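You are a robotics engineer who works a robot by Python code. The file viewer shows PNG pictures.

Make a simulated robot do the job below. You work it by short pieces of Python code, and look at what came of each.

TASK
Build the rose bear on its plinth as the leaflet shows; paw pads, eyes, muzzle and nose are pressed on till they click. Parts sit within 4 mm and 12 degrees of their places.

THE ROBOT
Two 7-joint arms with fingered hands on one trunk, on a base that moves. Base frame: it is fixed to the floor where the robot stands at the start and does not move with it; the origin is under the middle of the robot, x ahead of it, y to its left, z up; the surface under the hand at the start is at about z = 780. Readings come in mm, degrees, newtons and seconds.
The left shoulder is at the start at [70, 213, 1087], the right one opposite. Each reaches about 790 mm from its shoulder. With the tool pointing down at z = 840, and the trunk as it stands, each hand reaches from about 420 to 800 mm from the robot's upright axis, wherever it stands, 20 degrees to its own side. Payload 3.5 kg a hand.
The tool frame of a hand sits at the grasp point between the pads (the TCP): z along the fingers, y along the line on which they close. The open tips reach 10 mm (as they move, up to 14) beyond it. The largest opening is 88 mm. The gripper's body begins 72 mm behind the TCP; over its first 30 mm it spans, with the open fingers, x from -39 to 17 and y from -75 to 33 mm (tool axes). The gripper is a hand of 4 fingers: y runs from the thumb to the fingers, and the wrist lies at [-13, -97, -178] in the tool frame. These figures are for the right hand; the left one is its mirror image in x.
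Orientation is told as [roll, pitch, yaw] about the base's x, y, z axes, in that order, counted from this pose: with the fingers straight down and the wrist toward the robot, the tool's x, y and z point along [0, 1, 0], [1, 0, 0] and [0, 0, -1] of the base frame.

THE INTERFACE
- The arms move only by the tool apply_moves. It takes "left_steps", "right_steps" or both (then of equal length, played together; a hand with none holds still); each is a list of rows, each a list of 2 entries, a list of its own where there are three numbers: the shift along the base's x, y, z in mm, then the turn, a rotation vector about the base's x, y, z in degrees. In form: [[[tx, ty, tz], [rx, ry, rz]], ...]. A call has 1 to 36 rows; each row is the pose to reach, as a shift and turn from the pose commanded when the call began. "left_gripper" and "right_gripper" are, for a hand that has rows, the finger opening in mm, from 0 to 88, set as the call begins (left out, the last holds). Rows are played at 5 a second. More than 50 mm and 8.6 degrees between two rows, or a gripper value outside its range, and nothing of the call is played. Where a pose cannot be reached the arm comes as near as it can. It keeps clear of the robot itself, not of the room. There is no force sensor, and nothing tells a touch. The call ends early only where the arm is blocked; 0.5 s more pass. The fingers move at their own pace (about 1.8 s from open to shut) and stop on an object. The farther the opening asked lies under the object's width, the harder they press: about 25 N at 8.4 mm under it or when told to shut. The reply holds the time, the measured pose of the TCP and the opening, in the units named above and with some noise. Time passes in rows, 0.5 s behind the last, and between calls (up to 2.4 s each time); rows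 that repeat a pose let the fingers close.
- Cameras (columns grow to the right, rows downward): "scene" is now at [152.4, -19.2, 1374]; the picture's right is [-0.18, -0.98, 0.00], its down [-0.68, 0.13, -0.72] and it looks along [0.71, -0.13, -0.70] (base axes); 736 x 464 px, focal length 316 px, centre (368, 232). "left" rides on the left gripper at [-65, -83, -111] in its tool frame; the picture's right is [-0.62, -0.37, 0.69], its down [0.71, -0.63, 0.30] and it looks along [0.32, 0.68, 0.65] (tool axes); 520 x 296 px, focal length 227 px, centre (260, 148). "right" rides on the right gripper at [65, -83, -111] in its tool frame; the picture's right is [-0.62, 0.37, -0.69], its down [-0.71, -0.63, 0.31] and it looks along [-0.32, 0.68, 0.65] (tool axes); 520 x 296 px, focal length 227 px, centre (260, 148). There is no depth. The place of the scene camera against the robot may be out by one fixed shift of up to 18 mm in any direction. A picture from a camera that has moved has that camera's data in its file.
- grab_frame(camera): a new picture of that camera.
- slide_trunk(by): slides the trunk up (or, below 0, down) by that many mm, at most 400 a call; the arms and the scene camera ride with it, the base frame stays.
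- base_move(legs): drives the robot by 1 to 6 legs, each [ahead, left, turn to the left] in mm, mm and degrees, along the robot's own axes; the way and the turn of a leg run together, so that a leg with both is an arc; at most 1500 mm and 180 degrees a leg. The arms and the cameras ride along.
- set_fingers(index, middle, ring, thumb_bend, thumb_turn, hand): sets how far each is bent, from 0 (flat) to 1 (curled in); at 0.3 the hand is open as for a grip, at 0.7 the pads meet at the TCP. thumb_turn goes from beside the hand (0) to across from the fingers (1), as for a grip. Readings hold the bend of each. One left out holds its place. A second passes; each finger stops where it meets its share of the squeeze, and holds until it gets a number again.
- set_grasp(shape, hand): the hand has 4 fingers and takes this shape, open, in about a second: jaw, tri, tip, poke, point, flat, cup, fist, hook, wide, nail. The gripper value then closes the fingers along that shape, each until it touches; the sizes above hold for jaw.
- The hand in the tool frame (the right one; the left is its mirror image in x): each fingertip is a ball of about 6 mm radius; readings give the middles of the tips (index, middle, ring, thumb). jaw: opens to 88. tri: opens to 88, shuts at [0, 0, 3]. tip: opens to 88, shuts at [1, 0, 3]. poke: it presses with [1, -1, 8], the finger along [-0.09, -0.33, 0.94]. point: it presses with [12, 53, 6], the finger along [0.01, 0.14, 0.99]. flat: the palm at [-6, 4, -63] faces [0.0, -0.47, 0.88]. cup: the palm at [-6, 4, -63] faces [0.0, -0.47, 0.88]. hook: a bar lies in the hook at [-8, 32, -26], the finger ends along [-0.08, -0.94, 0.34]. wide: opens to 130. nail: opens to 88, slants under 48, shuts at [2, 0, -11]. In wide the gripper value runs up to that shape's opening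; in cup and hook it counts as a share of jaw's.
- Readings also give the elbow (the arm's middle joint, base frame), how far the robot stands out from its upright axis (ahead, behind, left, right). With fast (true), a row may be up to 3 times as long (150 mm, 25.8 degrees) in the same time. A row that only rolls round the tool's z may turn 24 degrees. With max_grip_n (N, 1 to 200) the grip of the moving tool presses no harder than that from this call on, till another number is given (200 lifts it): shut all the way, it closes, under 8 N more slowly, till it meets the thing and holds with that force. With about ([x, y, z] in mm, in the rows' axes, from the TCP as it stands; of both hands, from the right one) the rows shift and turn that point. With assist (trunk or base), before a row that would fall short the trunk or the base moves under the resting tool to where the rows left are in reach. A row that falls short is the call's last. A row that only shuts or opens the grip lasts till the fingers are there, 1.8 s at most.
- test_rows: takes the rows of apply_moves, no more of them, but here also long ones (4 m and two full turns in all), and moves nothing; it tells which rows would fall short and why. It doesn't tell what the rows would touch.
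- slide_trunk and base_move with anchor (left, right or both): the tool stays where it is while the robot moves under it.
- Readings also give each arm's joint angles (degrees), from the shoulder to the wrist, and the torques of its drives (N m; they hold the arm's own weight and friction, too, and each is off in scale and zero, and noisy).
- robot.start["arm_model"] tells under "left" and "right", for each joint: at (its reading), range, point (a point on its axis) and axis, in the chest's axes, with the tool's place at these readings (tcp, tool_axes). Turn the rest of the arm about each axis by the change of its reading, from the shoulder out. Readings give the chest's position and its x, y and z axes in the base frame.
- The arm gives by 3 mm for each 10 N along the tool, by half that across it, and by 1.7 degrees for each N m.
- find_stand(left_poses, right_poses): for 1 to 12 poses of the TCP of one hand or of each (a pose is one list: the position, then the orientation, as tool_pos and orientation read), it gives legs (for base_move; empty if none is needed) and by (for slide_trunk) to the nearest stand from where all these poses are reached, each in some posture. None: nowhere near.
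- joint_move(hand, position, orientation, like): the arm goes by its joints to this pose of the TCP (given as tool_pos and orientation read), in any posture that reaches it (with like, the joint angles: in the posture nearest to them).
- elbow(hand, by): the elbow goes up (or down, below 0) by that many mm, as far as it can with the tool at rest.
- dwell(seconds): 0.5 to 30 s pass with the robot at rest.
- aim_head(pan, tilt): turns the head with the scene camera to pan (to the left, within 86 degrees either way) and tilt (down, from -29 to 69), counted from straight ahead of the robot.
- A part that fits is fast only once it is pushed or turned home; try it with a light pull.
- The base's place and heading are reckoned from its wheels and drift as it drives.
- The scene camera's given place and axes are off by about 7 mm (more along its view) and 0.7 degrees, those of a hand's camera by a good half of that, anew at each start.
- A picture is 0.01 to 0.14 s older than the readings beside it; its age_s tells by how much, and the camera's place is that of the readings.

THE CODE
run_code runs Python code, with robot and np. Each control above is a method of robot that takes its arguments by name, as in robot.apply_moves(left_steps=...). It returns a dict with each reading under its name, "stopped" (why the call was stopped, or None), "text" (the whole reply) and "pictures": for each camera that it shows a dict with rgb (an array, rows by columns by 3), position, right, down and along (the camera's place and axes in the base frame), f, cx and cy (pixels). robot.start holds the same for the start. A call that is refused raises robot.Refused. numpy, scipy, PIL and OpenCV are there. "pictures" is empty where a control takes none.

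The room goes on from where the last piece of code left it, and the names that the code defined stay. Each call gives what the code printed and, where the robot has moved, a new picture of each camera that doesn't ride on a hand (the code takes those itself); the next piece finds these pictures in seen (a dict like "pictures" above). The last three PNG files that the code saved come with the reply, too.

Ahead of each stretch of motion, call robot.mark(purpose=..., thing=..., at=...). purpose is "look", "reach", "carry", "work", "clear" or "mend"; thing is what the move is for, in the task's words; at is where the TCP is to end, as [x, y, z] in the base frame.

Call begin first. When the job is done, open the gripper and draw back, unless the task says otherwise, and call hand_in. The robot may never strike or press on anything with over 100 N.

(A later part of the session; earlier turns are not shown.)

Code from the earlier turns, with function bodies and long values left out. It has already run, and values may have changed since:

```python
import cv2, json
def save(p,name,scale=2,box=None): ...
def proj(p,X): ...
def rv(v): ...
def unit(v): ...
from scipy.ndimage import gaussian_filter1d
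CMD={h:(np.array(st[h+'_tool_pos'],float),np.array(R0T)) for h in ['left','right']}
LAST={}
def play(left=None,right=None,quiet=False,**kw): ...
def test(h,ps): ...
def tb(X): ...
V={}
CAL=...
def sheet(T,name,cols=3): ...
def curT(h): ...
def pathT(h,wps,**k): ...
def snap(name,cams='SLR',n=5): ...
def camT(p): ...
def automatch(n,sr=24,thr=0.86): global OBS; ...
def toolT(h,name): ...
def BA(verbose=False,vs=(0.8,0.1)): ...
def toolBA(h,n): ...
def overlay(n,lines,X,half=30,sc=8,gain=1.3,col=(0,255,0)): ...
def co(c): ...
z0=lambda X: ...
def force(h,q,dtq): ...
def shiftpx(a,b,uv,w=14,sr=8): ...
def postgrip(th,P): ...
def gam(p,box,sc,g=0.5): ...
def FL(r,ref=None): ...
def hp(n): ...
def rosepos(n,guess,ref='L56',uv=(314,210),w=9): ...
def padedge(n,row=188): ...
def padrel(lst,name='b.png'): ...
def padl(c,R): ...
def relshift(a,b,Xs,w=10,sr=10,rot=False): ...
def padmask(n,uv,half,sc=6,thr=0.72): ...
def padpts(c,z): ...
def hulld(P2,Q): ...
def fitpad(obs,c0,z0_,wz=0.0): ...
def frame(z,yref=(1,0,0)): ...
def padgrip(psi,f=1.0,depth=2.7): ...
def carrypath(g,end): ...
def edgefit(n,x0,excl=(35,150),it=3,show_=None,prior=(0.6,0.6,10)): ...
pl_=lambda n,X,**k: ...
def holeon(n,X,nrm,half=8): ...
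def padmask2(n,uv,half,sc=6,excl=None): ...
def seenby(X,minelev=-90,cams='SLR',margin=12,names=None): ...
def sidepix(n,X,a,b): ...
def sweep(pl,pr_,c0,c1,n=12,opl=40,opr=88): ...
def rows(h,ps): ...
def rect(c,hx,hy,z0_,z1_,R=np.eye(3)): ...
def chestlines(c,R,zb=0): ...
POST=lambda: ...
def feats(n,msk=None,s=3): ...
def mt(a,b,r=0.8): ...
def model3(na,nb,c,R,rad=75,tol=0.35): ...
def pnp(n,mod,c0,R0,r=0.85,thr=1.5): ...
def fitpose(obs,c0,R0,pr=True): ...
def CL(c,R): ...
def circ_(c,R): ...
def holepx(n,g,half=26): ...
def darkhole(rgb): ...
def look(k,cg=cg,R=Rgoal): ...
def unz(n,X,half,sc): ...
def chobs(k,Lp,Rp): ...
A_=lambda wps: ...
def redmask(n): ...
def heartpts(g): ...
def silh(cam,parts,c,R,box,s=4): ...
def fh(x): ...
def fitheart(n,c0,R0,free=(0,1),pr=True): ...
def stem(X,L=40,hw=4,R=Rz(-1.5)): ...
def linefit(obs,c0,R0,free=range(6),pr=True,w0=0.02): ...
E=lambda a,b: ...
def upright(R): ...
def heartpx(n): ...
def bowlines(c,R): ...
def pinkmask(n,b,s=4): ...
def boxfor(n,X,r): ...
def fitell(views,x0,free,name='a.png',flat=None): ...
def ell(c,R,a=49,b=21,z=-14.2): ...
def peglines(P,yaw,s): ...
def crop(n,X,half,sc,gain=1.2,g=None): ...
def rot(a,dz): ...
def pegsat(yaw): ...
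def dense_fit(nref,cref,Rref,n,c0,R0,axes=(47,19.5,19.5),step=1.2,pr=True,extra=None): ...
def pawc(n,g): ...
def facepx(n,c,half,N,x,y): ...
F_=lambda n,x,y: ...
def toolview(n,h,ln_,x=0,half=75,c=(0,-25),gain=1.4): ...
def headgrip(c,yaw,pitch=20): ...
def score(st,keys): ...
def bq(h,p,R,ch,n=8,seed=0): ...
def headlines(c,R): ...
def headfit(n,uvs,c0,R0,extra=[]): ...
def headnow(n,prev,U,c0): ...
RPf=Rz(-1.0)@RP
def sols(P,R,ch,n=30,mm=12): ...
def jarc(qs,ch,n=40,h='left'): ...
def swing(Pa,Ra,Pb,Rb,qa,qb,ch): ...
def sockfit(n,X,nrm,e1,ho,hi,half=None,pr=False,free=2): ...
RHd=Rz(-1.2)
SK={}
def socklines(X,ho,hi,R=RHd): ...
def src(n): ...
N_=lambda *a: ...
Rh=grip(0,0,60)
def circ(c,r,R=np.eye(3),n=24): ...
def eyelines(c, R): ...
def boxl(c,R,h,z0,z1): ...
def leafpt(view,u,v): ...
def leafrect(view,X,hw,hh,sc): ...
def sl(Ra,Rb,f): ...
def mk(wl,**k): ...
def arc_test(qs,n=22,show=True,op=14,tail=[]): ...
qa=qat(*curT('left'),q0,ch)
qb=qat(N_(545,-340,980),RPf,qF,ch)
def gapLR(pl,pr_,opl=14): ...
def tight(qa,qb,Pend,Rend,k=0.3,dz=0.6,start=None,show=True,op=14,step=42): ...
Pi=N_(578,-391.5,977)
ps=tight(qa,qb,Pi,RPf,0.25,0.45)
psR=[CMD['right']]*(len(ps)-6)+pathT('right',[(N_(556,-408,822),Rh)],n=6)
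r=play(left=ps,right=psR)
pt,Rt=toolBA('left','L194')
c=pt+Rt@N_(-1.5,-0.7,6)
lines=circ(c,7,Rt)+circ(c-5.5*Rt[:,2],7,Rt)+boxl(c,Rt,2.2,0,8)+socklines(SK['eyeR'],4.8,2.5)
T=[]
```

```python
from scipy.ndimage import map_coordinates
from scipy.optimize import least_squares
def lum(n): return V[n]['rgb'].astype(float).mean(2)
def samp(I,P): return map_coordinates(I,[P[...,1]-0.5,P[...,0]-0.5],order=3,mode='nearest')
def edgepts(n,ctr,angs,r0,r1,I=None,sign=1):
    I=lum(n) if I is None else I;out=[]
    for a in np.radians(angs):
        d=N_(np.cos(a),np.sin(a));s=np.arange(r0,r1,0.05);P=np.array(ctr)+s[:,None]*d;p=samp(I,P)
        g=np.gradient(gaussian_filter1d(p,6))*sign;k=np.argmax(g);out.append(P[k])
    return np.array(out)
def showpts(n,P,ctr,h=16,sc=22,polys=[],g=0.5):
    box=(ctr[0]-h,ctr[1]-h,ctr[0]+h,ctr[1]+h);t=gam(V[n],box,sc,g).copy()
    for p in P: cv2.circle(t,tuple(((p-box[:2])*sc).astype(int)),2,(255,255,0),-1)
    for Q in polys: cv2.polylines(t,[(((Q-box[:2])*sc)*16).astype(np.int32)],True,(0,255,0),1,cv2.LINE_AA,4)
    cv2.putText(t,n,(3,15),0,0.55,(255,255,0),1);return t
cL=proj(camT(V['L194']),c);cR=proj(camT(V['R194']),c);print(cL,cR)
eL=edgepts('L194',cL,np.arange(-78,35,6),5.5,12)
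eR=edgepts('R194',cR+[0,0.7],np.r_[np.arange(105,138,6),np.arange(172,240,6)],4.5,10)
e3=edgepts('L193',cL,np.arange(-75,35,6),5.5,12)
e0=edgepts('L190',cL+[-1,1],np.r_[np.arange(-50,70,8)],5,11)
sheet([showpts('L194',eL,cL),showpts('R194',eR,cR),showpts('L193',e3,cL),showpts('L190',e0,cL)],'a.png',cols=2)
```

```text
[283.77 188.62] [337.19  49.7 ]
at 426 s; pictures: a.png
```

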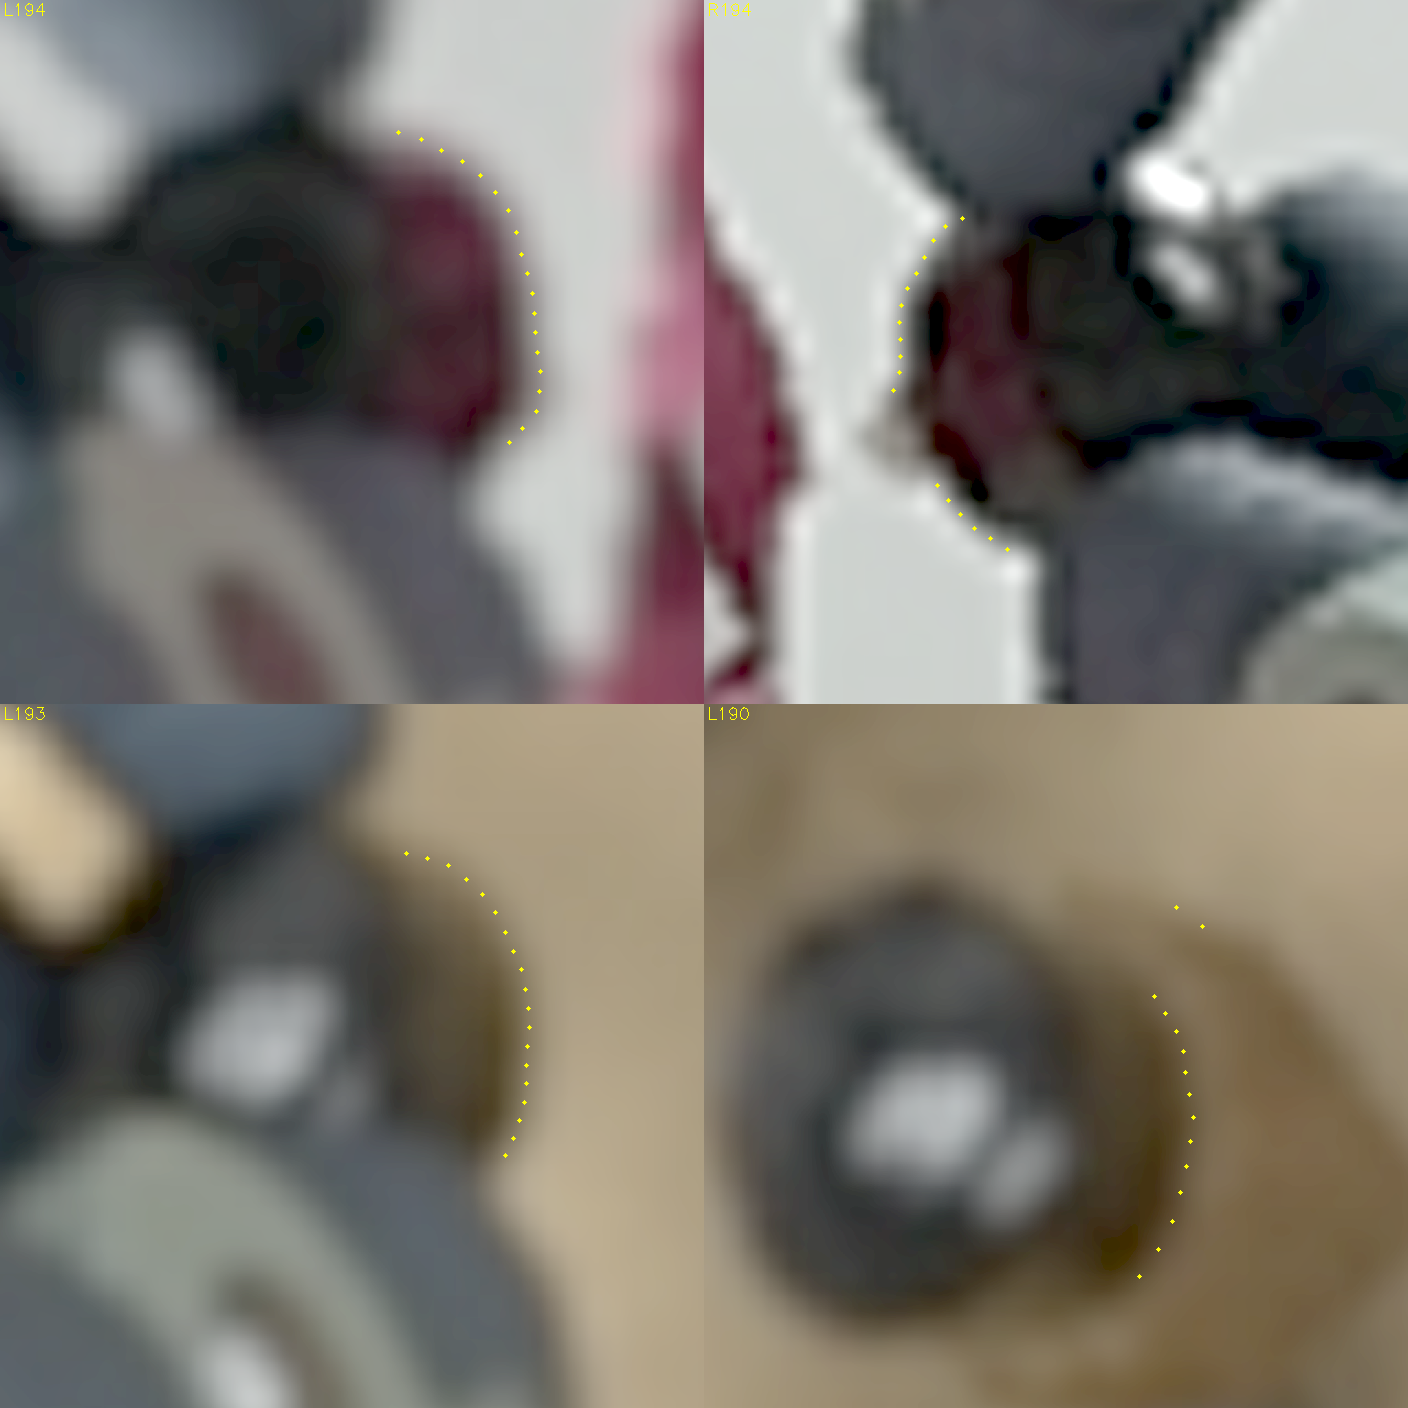

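```python
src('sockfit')
def sockc(n,X,ho=4.8,hi=2.5,Rf=None):
    """pixel shift (seen - model) of a square socket by template fit"""
    cam=camT(V[n]);Rf=RHd if Rf is None else Rf;u,v=proj(cam,X);h=int(np.ceil(ho*1.6*227/((X-cam['position'])@cam['along'])))+1
    x0,y0=int(u)-h,int(v)-h;I=V[n]['rgb'][y0:y0+2*h+1,x0:x0+2*h+1,1].astype(float);s=8
    def sq(hh): return proj(cam,np.array([X+Rf@N_(0,a*hh,b*hh) for a,b in((1,1),(-1,1),(-1,-1),(1,-1))]))
    def ren(d,sg):
        M=np.zeros((I.shape[0]*s,I.shape[1]*s),np.uint8)
        cv2.fillPoly(M,[(((sq(ho)+d-[x0,y0])*s-0.5)*16).astype(np.int32)],255,cv2.LINE_AA,4);cv2.fillPoly(M,[(((sq(hi)+d-[x0,y0])*s-0.5)*16).astype(np.int32)],0,cv2.LINE_AA,4)
        M=cv2.GaussianBlur(M.astype(np.float32),(0,0),sg*s);return cv2.resize(M,I.shape[::-1],interpolation=cv2.INTER_AREA)
    sg=0.8 if n[0]=='L' else 0.35
    best=None
    for rng,st in((3,0.5),(0.5,0.1)):
        c0=np.zeros(2) if best is None else best[1]
        for a in np.arange(-rng,rng+1e-6,st):
            for b in np.arange(-rng,rng+1e-6,st):
                d=c0+[a,b];sc_=np.corrcoef(ren(d,sg).ravel(),I.ravel())[0,1]
                if best is None or sc_>best[0]: best=(sc_,d)
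    return best[1],round(best[0],3)
for n in ['L194','R194','R189']:
    print(n,sockc(n,SK['eyeR']),sockc(n,SK['muz'],6.5,4.2),sockc(n,SK['eyeL']))
```

```text
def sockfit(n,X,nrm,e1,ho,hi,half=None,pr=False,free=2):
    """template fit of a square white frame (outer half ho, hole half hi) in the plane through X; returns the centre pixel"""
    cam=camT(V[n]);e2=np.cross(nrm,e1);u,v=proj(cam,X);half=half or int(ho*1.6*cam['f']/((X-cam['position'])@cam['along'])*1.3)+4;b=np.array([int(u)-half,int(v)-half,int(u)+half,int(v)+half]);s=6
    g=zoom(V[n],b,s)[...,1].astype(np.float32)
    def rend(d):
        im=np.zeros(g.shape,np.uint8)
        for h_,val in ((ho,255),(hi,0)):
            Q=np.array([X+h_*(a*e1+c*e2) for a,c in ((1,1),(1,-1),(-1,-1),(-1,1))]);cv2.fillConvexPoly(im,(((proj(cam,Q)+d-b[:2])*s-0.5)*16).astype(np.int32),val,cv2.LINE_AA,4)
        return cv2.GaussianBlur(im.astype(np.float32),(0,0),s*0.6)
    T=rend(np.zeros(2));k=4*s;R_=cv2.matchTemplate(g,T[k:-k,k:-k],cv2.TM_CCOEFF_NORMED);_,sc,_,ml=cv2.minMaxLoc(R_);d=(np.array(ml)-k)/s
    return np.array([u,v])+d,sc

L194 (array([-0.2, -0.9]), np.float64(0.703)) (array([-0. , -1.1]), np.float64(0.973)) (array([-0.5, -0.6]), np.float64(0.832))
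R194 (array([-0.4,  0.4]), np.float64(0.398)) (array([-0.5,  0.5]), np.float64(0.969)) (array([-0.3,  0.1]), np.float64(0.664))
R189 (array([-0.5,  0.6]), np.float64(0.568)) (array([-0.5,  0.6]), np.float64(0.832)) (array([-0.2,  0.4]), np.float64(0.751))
at 426 s; pictures: none, as the robot has not moved
```

```python
def polyd(Q,P):
    """signed distance of points P to closed polygon Q"""
    return np.array([-cv2.pointPolygonTest(Q.astype(np.float32).reshape(-1,1,2),(float(p[0]),float(p[1])),True) for p in P])
def ringpts(c,R,r,z=0,n=72):
    a=np.linspace(0,2*np.pi,n,endpoint=False);return c+np.c_[r*np.cos(a),r*np.sin(a),0*a+z]@R.T
def cylhull(cam,c,R,r,h=5):
    Q=proj(cam,np.vstack([ringpts(c,R,r),ringpts(c,R,r,-h)]));o=Q.mean(0)
    return cv2.convexHull((Q-o).astype(np.float32))[:,0].astype(float),o
def fiteye(obs,c0,R0,r0=6.8,wt_=0.12,wr=3,wz=0.5):
    def res(x):
        c=c0+R0@x[:3];R=R0@rv([x[3],x[4],0]);out=[]
        for n,P,d in obs:
            Q,o=cylhull(camT(V[n]),c,R,x[5]);out+=list(polyd(Q*100,(P-d-o)*100)/100/0.25*np.sqrt(6/len(P)))
        return np.r_[out,x[3]*wt_,x[4]*wt_,(x[5]-r0)*wr,x[2]*wz]
    s=least_squares(res,np.r_[0,0,0,0,0,r0],diff_step=None,x_scale=1,method='lm',jac=lambda x:np.array([(res(x+e*0.05)-res(x-e*0.05))/0.1 for e in np.eye(6)]).T)
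    x=s.x;C=np.linalg.inv(s.jac.T@s.jac);print('x',x.round(2),'sd',np.sqrt(np.diag(C)).round(2),'rms',np.sqrt((s.fun**2).mean()).round(2))
    return c0+R0@x[:3],R0@rv([x[3],x[4],0]),x[5]
dL=N_(-0.2,-0.9);dR=N_(-0.45,0.45)
keepL=np.r_[0:11,17:19]
ce,Rey,re_=fiteye([('L194',eL[keepL],dL),('R194',eR[:-1],dR)],c,Rt)
print(ce,Rt.T@(ce-pt),Rey[:,2],ce+8*Rey[:,2])
def shw(n,ce,Rey,r,d,P=[],L=8,X=None,h=16,sc=22,hs_=(2.2,1.5)):
    cam=camT(V[n]);polys=[proj(cam,ringpts(ce,Rey,r))+d,proj(cam,ringpts(ce,Rey,r,-5))+d]
    for hh,z in((hs_[0],L-1.2),(hs_[1],L)): polys.append(proj(cam,np.array([ce+Rey@N_(a*hh,b*hh,z) for a,b in((1,1),(-1,1),(-1,-1),(1,-1))]))+d)
    if X is not None:
        for hh in (4.8,2.5): polys.append(proj(cam,np.array([X+RHd@N_(0,a*hh,b*hh) for a,b in((1,1),(-1,1),(-1,-1),(1,-1))]))+d)
    return showpts(n,P,proj(cam,ce+3*Rey[:,2]),h,sc,polys)
sheet([shw('L194',ce,Rey,re_,dL,eL),shw('R194',ce,Rey,re_,dR,eR)],'a.png',cols=2)
```

```text
x [ 1.56  0.76  2.86  2.46 -0.87  7.2 ] sd [0.4  0.35 0.61 3.62 5.28 0.25] rms 0.53
[ 586.64 -390.84  978.2 ] [0.06 0.06 8.86] [ 1.    0.02 -0.01] [ 594.64 -390.65  978.12]
at 426 s; pictures: a.png
```

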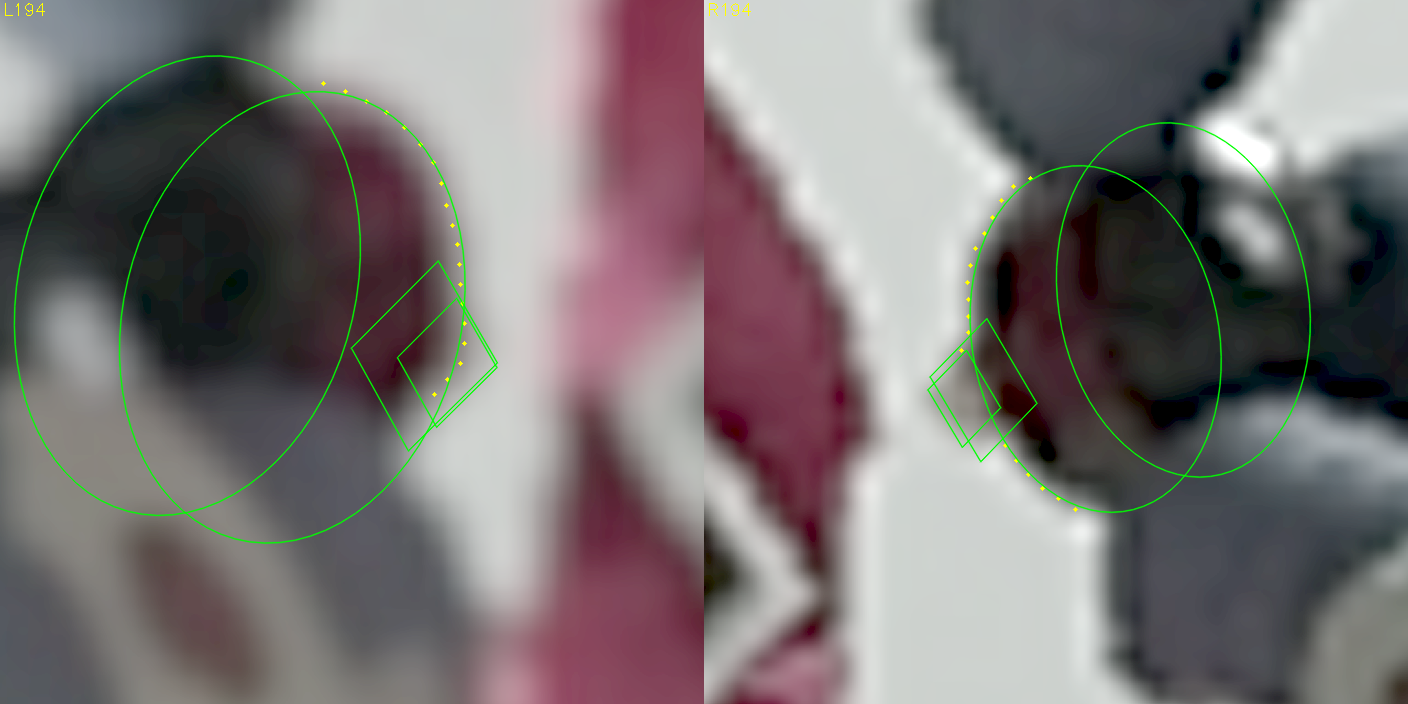

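```python
tqR0=np.array(LAST['right_joint torques'])
def FR(r,ref=None):
    f=force('right',r['right_joint angles'],np.array(r['right_joint torques'])-(tqR0 if ref is None else ref));print('   FR',f[0].round(1),f[1]);return f[0]
robot.mark(purpose='work',thing='plinth (steady it by the leg)',at=tb(N_(556,-408,808)).round().tolist())
r=play(right=pathT('right',[(N_(556,-408,813),Rh)],n=4));FR(r);print(r['right_fingertips'])
snap('195','R',5);save(V['R195'],'a.png',scale=2)
print(sockc('R195',SK['muz'],6.5,4.2),toolT('right','R195')[0])
```

```text
right pos [ 501.  -470.9  813.1] rpy [0.3, -60.4, -6.7] err [-0.52 -0.48  0.1 ] [ 0.1  -0.41  0.36] open 40.1 
  q [42.7, 13.7, 71.7, 61.3, -61.0, 7.1, -117.8] elb [85.9, -520.4, 969.6] tq [7.5, -1.3, 2.56, 1.71, -0.3, 0.18, 0.03]
  t 426.8 chest [38.9, -159.3, 1189.2] base [39.6, -160.2, -37.8]
   FR [ 1.7  0.2 -5. ] [-0.    0.12  0.17  0.26  0.23  0.04 -0.1 ]
[[6.7, 29.1, -13.9], [-9.0, 32.9, -9.2], [-24.1, 26.3, -13.0], [41.1, 41.1, -34.7]]
(array([ 0.3, -0.4]), np.float64(0.939)) [ 555.66 -407.86  815.52]
at 427 s; pictures: scene, a.png
```

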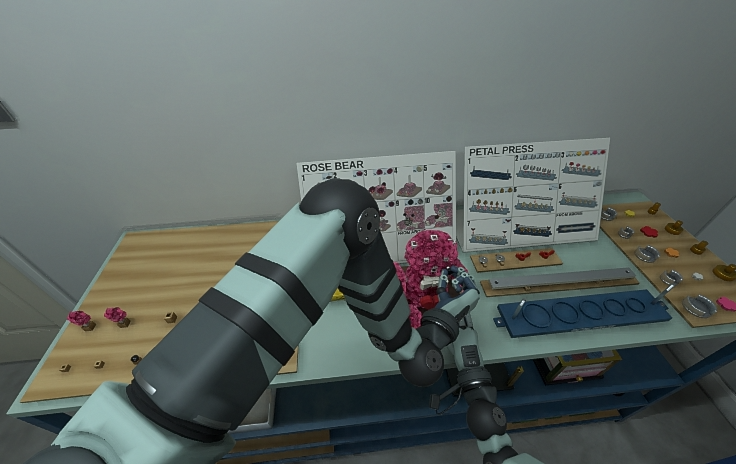

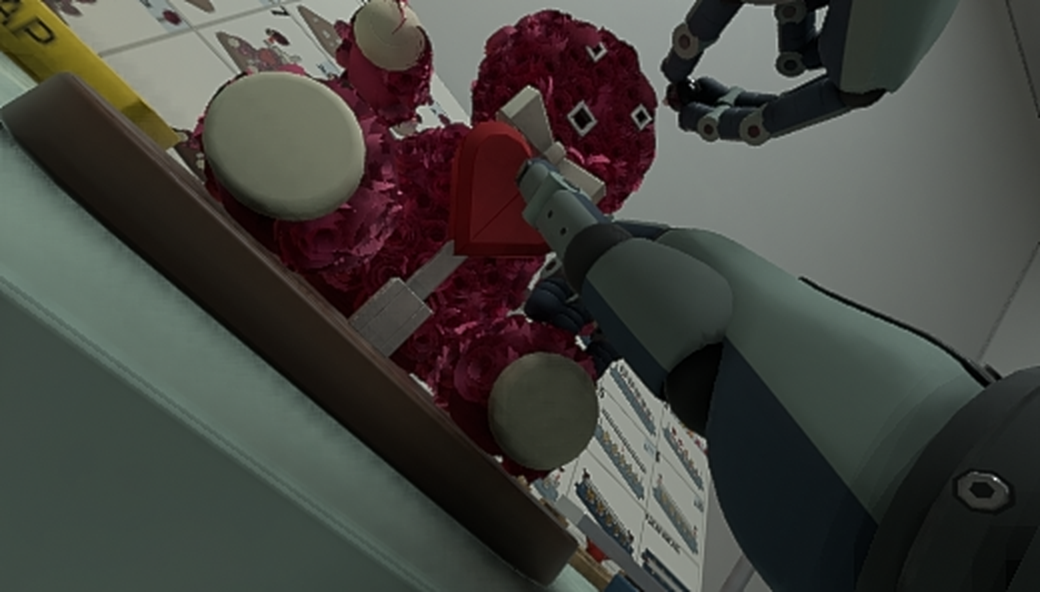

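```python
r=play(right=pathT('right',[(N_(556,-408,804),Rh)],n=4));FR(r);print(r['right_fingertips'])
snap('196','R',5);save(V['R196'],'a.png',scale=2)
print(sockc('R196',SK['muz'],6.5,4.2),toolT('right','R196')[0])
```

```text
right pos [ 502.  -471.4  812.4] rpy [0.2, -61.4, -6.7] err [ 0.48 -0.98  8.4 ] [-0.07 -1.4   0.27] open 40.1 
  q [41.9, 12.3, 72.0, 57.9, -61.7, 5.7, -116.6] elb [88.1, -513.4, 965.5] tq [2.33, 0.57, -0.56, 0.02, 3.34, 1.47, -0.02]
  t 428.1 chest [37.0, -158.2, 1189.8] base [39.6, -160.2, -37.8]
   FR [  6.4   0.3 -18.9] [-0.18 -0.01  0.35  0.11  0.08  0.   -0.23]
[[6.8, 29.4, -12.8], [-9.0, 34.1, -8.6], [-24.1, 26.3, -13.0], [41.1, 41.1, -34.7]]
(array([-0.1,  1.5]), np.float64(0.968)) [ 556.28 -408.68  812.76]
at 428 s; pictures: scene, a.png
```

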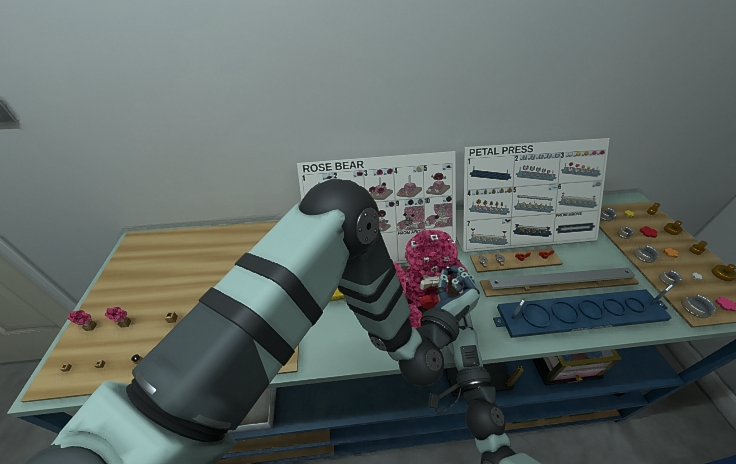

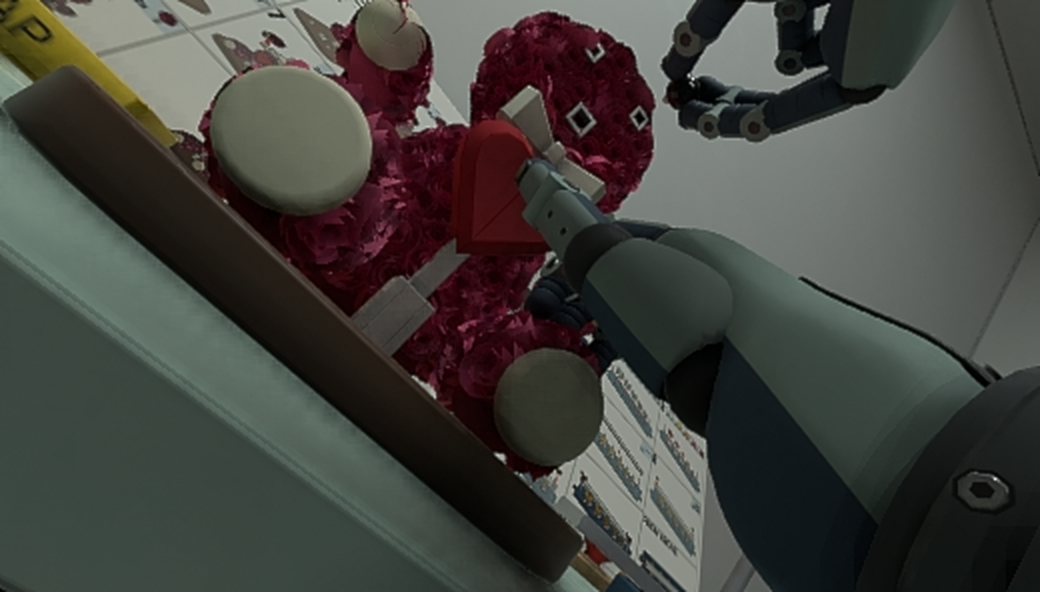

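```python
robot.mark(purpose='carry',thing='eye',at=tb(N_(591,-393,976)).round().tolist())
pc,Rc=curT('left')
r=play(left=pathT('left',[(pc+[14,-1.5,-1.1],Rc)],n=4),right=pathT('right',[(N_(553,-408,802),Rh)],n=4));FR(r);print(r['left_fingertips'])
tqL0=np.array(r['left_joint torques'])
snap('197','LR',9)
for n in ['L197','R197']: print(n,sockc(n,SK['muz'],6.5,4.2),sockc(n,SK['eyeR']))
T=[]
for n,h,s in [('L197',20,17),('R197',20,17)]:
    u,v=proj(camT(V[n]),SK['eyeR']-[10,0,0]);T.append(gam(V[n],(u-h,v-h,u+h,v+h),s,0.5))
sheet(T,'a.png',cols=2)
```

```text
left pos [ 539.8 -460.   976.4] rpy [90.3, -0.2, -97.9] err [ 0.78 -0.26  0.5 ] [-0.24 -0.27 -0.11] open 7.2 
  q [105.0, -1.9, 18.4, 105.0, -39.9, 89.6, -147.2] elb [441.7, -228.9, 1237.3] tq [13.02, 1.43, 2.15, -1.24, -0.59, 0.3, 0.05]
right pos [ 502.  -470.   814.1] rpy [0.1, -61.5, -6.6] err [ 3.46  0.07 12.1 ] [-0.13 -1.5   0.28] open 39.8 
  q [42.1, 12.6, 71.8, 58.5, -62.0, 5.8, -116.8] elb [87.3, -516.4, 964.1] tq [-1.52, 3.95, -3.17, 0.04, 4.44, 2.1, -0.09]
  t 430.0 chest [37.3, -157.8, 1189.8] base [39.6, -160.2, -37.8]
   FR [ -2.7  -1.  -22.4] [-0.66 -0.41  0.76 -0.51 -0.37 -0.18 -0.22]
[[-7.3, 8.4, 3.4], [7.6, 5.7, 3.1], [20.7, -2.6, -55.3], [-0.8, -12.3, 1.9]]
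L197 (array([ 0.1, -1. ]), np.float64(0.963)) (array([ 0.5, -0.5]), np.float64(0.655))
R197 (array([-0.1, -0.1]), np.float64(0.914)) (array([-0.4, -0. ]), np.float64(0.611))
at 430 s; pictures: scene, a.png
```

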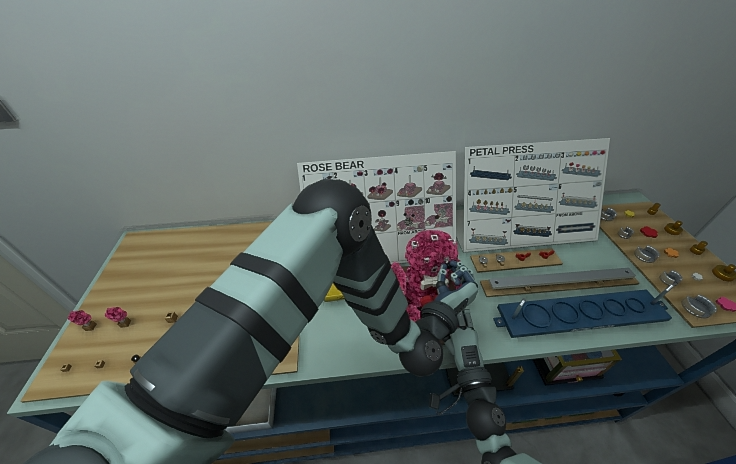

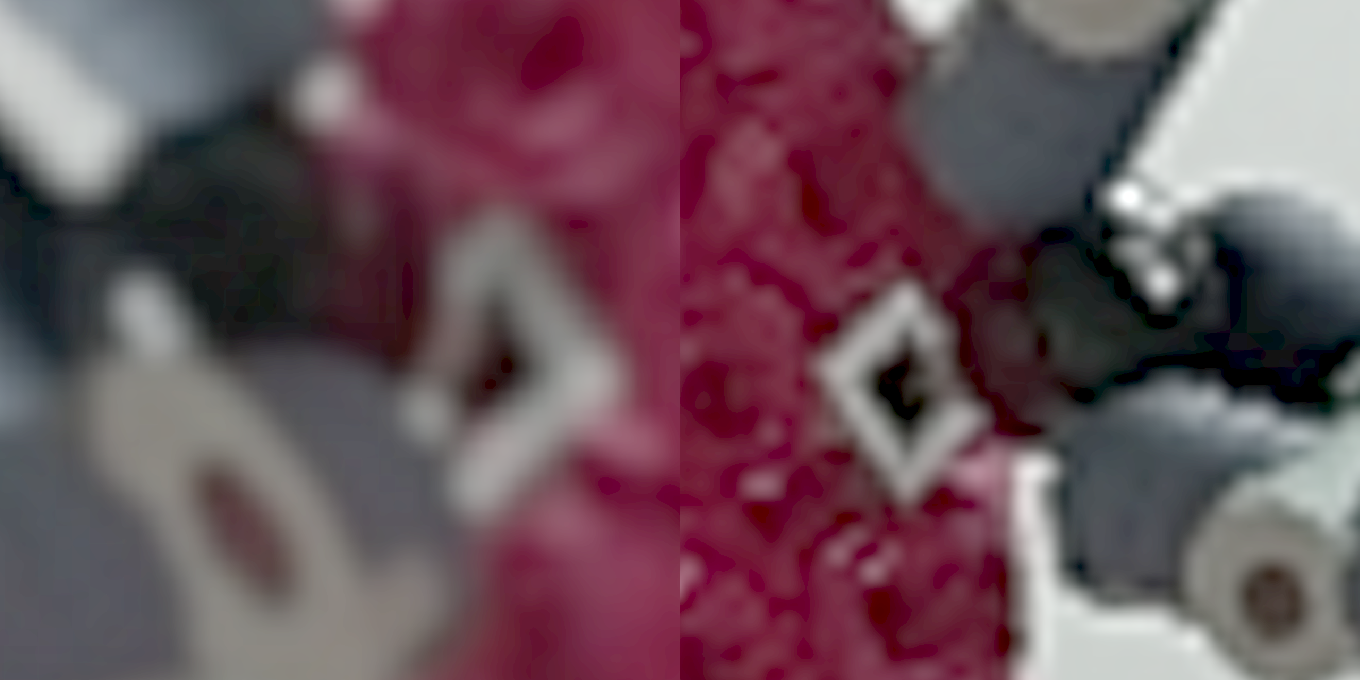

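```python
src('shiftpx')
# eye in the camera frame of L194 (socket-anchored correction removed)
def tocam(n,X): cam=camT(V[n]);return np.array([cam['right'],cam['down'],cam['along']])@(np.asarray(X)-cam['position'])
def fromcam(n,x): cam=camT(V[n]);return cam['position']+np.array([cam['right'],cam['down'],cam['along']]).T@x
def shifted(n,X,d):  # the point that projects d pixels away at the same depth
    x=tocam(n,X);x[:2]+=np.asarray(d)*x[2]/camT(V[n])['f'];return fromcam(n,x)
eyeC=[tocam('L194',shifted('L194',X,dL)) for X in (ce,ce+8*Rey[:,2])]
print('finger shift L',shiftpx('L194','L197',(280,202),7,4),shiftpx('L194','L197',(272,170),7,4))
d7=N_(0.2,-0.9)
E=[shifted('L197',fromcam('L197',x),-d7) for x in eyeC];print('back',E[0],'tip',E[1],'off',E[1]-SK['eyeR'])
p4=proj(camT(V['R194']),ce+[-6,-10,-6]);p7=proj(camT(V['R197']),E[0]+[-6,-10,-6]);print(p4,p7)
ax_=unit(E[1]-E[0]);R7=np.c_[unit(np.cross(Rey[:,1],ax_)),Rey[:,1],ax_]
sheet([shw('L197',E[0],R7,7.0,d7,X=SK['eyeR'],h=18,sc=19),shw('R197',E[0],R7,7.0,N_(-0.2,-0.1),X=SK['eyeR'],h=18,sc=19)],'a.png',cols=2)
```

```text
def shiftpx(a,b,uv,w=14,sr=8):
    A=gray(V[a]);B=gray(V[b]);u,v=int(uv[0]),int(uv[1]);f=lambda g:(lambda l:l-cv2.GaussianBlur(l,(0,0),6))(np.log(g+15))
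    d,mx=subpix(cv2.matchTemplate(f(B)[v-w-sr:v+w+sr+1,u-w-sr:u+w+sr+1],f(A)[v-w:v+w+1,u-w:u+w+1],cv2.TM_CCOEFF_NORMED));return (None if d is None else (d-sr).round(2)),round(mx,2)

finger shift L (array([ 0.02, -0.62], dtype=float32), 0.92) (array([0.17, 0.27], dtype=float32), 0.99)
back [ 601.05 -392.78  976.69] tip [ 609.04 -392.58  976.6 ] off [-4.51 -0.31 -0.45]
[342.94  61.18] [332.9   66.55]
at 430 s; pictures: a.png
```

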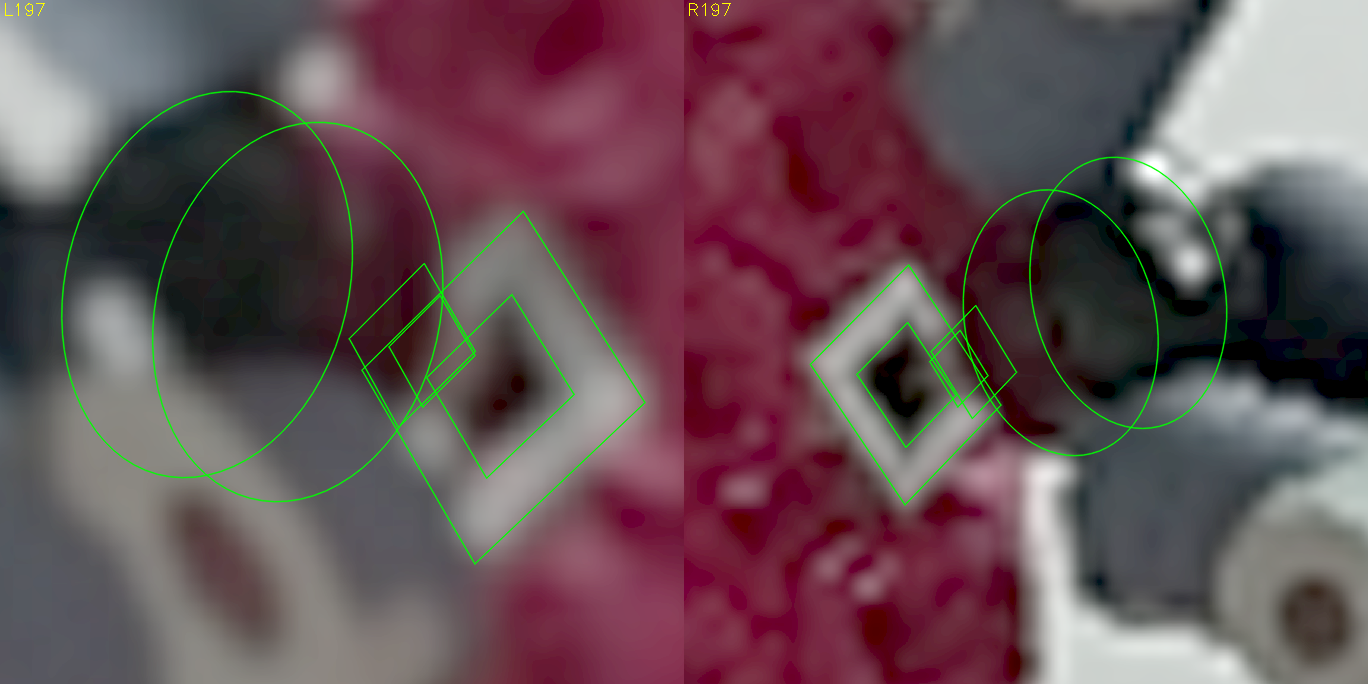

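```python
robot.mark(purpose='work',thing='eye',at=tb(N_(605,-393,976)).round().tolist())
pc,Rc=curT('left');AX=RHd[:,0]
r=play(left=pathT('left',[(pc+[0,0.35,0.35]+2*AX,Rc),(pc+[0,0.35,0.35]+9*AX,Rc)],n=5));FL(r);print(r['left_fingertips'])
snap('198','LR',9)
def state(k,eyeC,X,hs_=(2.2,1.5),anchor='muz',ho=6.5,hi=4.2,show=True):
    dl,s1=sockc('L'+k,SK[anchor],ho,hi);dr,s2=sockc('R'+k,SK[anchor],ho,hi);print('anchor',dl,s1,dr,s2)
    E=[shifted('L'+k,fromcam('L'+k,x),-dl) for x in eyeC];print('back-sock',E[0]-X,'tip',E[1]-X)
    ax_=unit(E[1]-E[0]);R7=np.c_[unit(np.cross(Rey[:,1],ax_)),Rey[:,1],ax_]
    if show:
        T=[shw('L'+k,E[0],R7,7.0,dl,X=X,h=18,sc=19),shw('R'+k,E[0],R7,7.0,dr,X=X,h=18,sc=19)]
        T+=[showpts(n,[],proj(camT(V[n]),E[0]+3*ax_),18,19) for n in('L'+k,'R'+k)]
        sheet(T,'a.png',cols=2)
    return E
E=state('198',eyeC,SK['eyeR'])
```

```text
left pos [ 547.8 -460.8  976.1] rpy [90.2, -0.2, -97.9] err [-0.17 -0.15 -0.15] [-0.23 -0.17 -0.11] open 7.1 
  q [104.8, -0.8, 18.5, 104.0, -39.5, 87.8, -147.2] elb [440.4, -223.7, 1239.2] tq [13.21, 1.35, 1.86, -1.1, -0.65, 0.37, 0.11]
  t 431.5 chest [37.4, -157.6, 1189.9] base [39.6, -160.2, -37.8]
   F [-0.5  0.8  0.5]
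[[-7.3, 8.4, 3.4], [8.8, 5.0, 3.1], [20.7, -2.6, -55.3], [-1.1, -11.4, 2.1]]
anchor [-0.3 -3.5] 0.941 [-0.7  0.6] 0.948
back-sock [-3.88  0.1  -0.02] tip [ 4.14  0.33 -0.08]
at 431 s; pictures: scene, a.png
```

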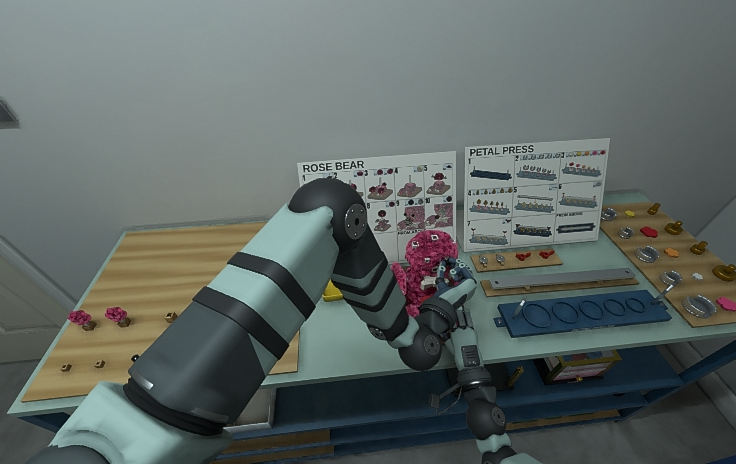

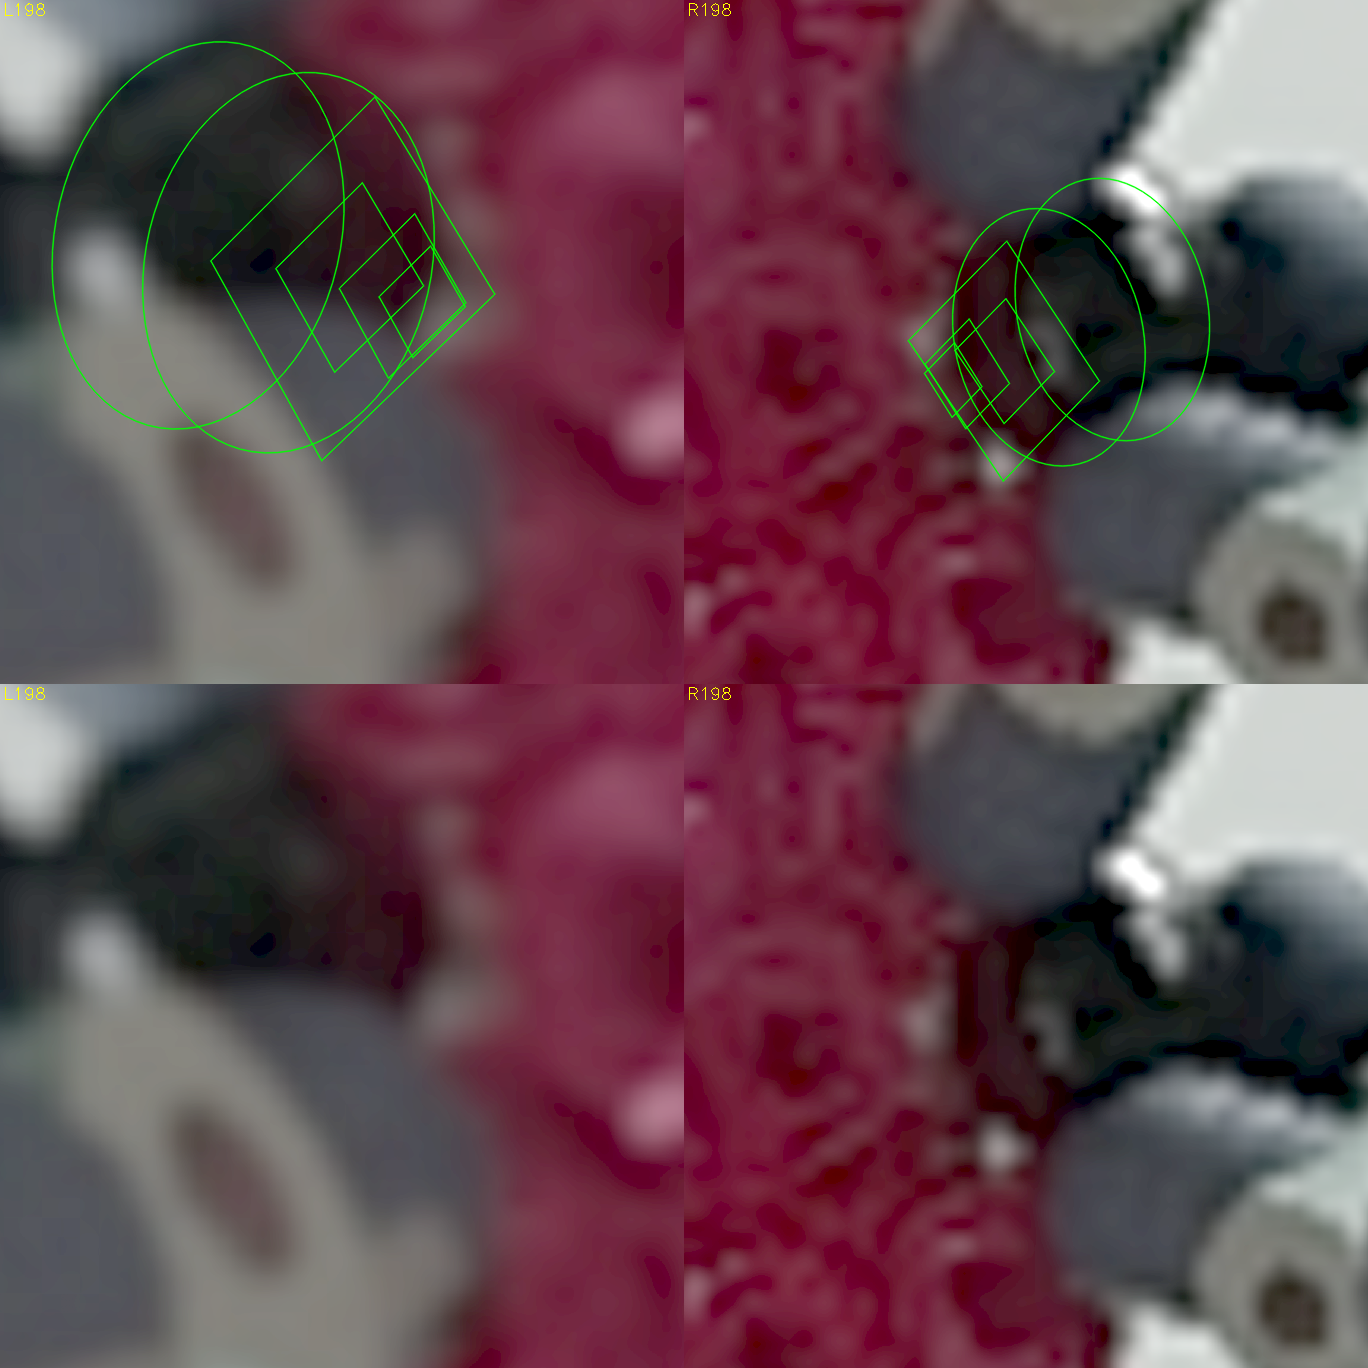

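```python
pc,Rc=curT('left');tqL0=np.array(LAST['left_joint torques']);P198=pc.copy()
r=play(left=pathT('left',[(pc+11.5*AX,Rc)],n=6));FL(r);FR(r);print(r['left_fingertips'])
snap('199','LR',9)
def sockc2(n,X,ho,hi):
    d0,s=sockc(n,X,ho,hi)
    if np.abs(d0).max()>3.0:
        d1,s=sockc(n,shifted(n,X,d0),ho,hi);d0=d0+d1
    return d0,s
def state(k,eyeC,X,hs_=(2.2,1.5),anchor='muz',ho=6.5,hi=4.2,show=True,r=7.0):
    dl,s1=sockc2('L'+k,SK[anchor],ho,hi);dr,s2=sockc2('R'+k,SK[anchor],ho,hi);print('anchor',dl,s1,dr,s2)
    E=[shifted('L'+k,fromcam('L'+k,x),-dl) for x in eyeC];print('back-sock',E[0]-X,'tip',E[1]-X)
    ax_=unit(E[1]-E[0]);R7=np.c_[unit(np.cross(Rey[:,1],ax_)),Rey[:,1],ax_]
    if show:
        T=[shw('L'+k,X,R7,r,dl,X=X,h=18,sc=19),shw('R'+k,X,R7,r,dr,X=X,h=18,sc=19)]
        T+=[showpts(n,[],proj(camT(V[n]),X+3*ax_),18,19) for n in('L'+k,'R'+k)]
        sheet(T,'a.png',cols=2)
    return E
E=state('199',eyeC,SK['eyeR'])
```

```text
left pos [ 552.5 -462.   976.6] rpy [90.0, -0.1, -97.9] err [-6.86  0.25  0.35] [-0.1   0.01 -0.11] open 8.5 
  q [104.3, 0.6, 19.3, 102.9, -38.8, 86.1, -147.5] elb [450.2, -217.3, 1237.2] tq [14.45, 5.24, 0.16, -4.68, -0.16, 0.78, 0.02]
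  t 433.0 chest [35.6, -156.5, 1188.8] base [39.5, -160.2, -37.8]
   F [14.1 -3.9 -3. ]
   FR [ -3.3  -1.  -22.6] [-0.26 -0.07  0.43  0.04  0.01  0.02 -0.31]
[[-6.1, 10.7, 3.3], [8.8, 5.0, 3.1], [20.7, -2.6, -55.3], [-0.2, -11.1, 2.6]]
anchor [-0.5 -5.1] 0.96 [0.3 1.2] 0.964
back-sock [ 1.45  0.4  -0.05] tip [ 9.48  0.65 -0.11]
at 433 s; pictures: scene, a.png
```

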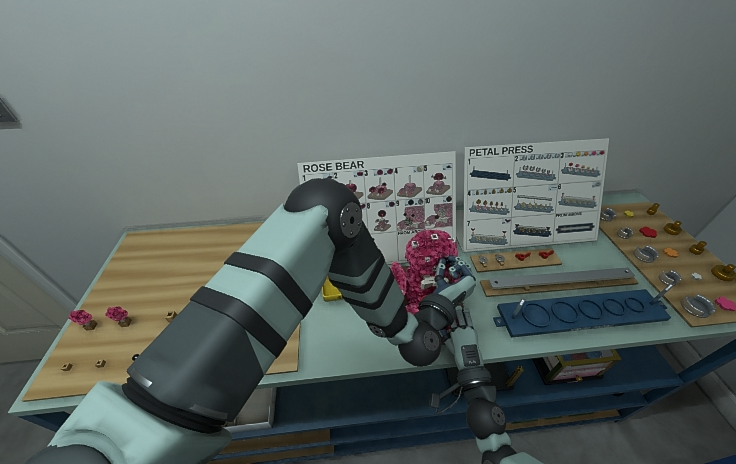

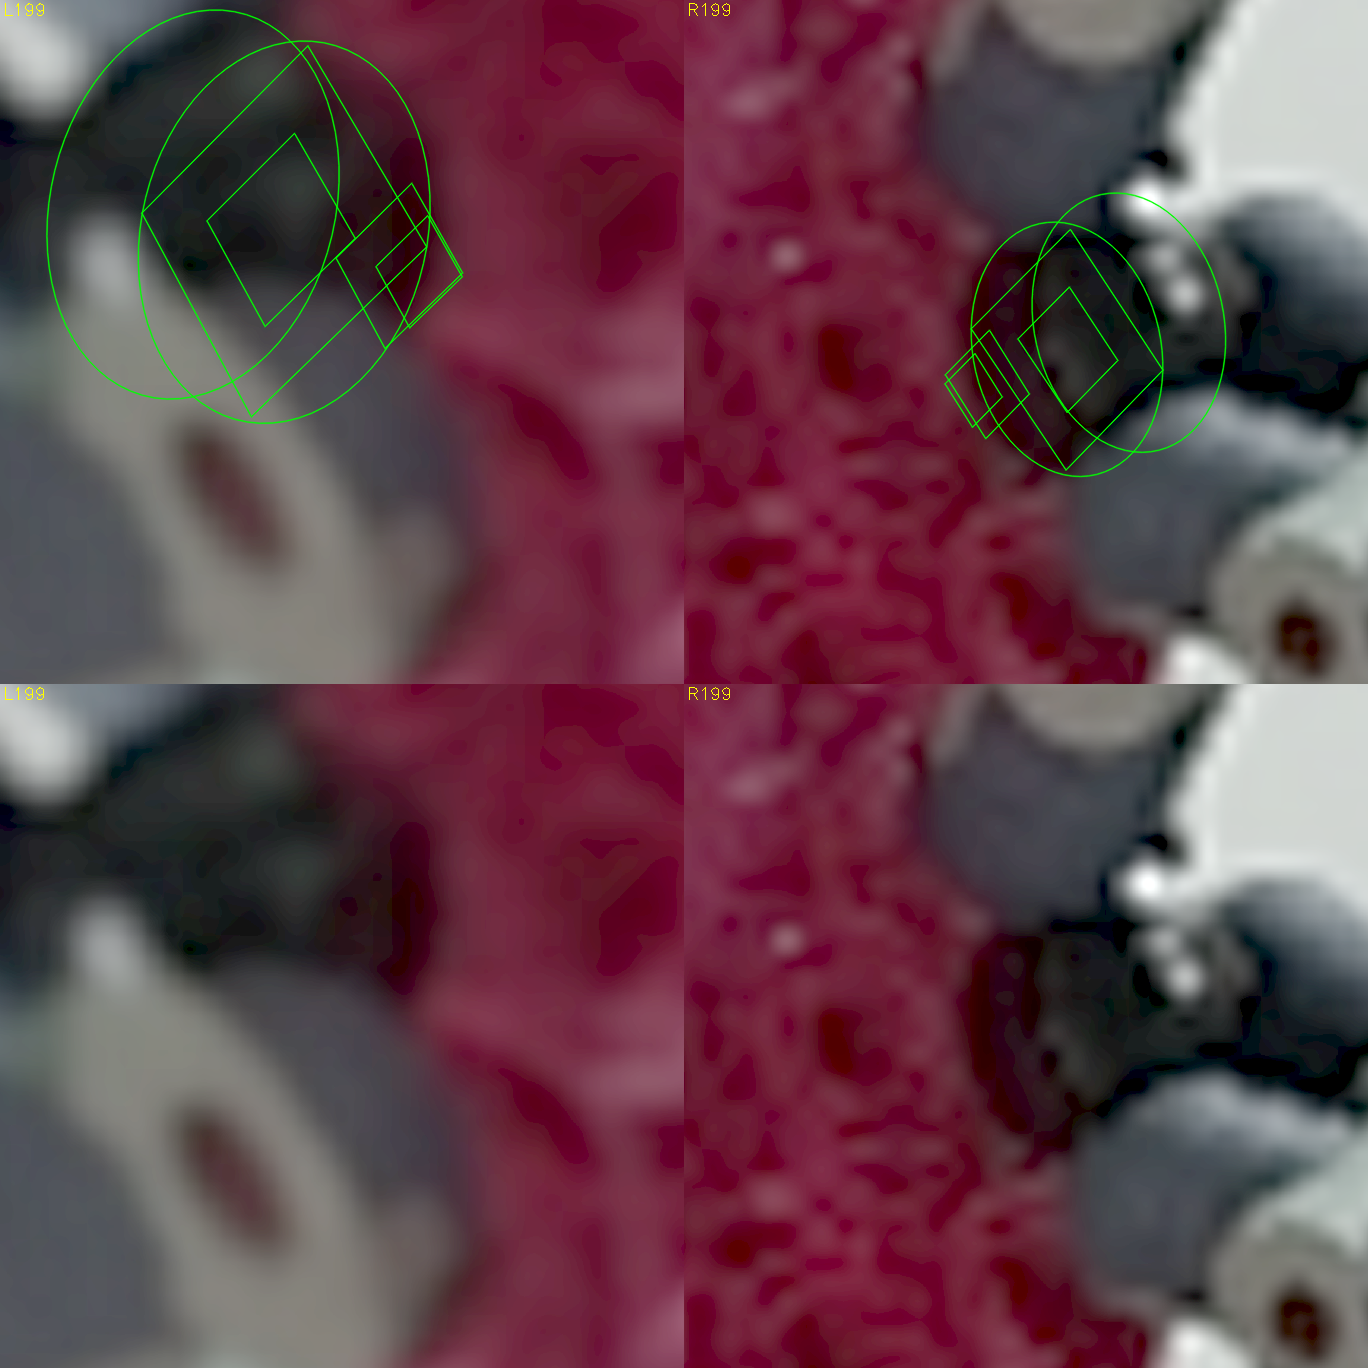

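```python
r=play(left=pathT('left',[(P198+14*AX,Rc)],n=3),quiet=True);FL(r);print(r['left_fingertips'])
snap('200','L',5)
dl,s=sockc2('L200',SK['muz'],6.5,4.2);print([shifted('L200',fromcam('L200',x),-dl)-SK['eyeR'] for x in eyeC][0])
r=play(left=pathT('left',[(P198+2.2*AX,Rc)],n=5),quiet=True);FL(r);print(r['left_fingertips'])
snap('201','LR',9)
E=state('201',eyeC,SK['eyeR'])
```

```text
F [16.3 -3.5 -2. ]
[[-6.1, 10.7, 3.3], [8.8, 5.0, 3.1], [20.7, -2.6, -55.3], [-0.4, -11.2, 1.2]]
[ 1.72  0.27 -0.11]
   F [-2.3  0.7  1.6]
[[-7.9, 8.2, 3.0], [6.5, 6.1, 3.3], [20.7, -2.6, -55.3], [1.6, -10.9, 1.5]]
anchor [-0.2 -2. ] 0.961 [0.3 1.3] 0.959
back-sock [-2.55  0.54 -0.36] tip [ 5.45  0.74 -0.44]
at 436 s; pictures: scene, a.png
```

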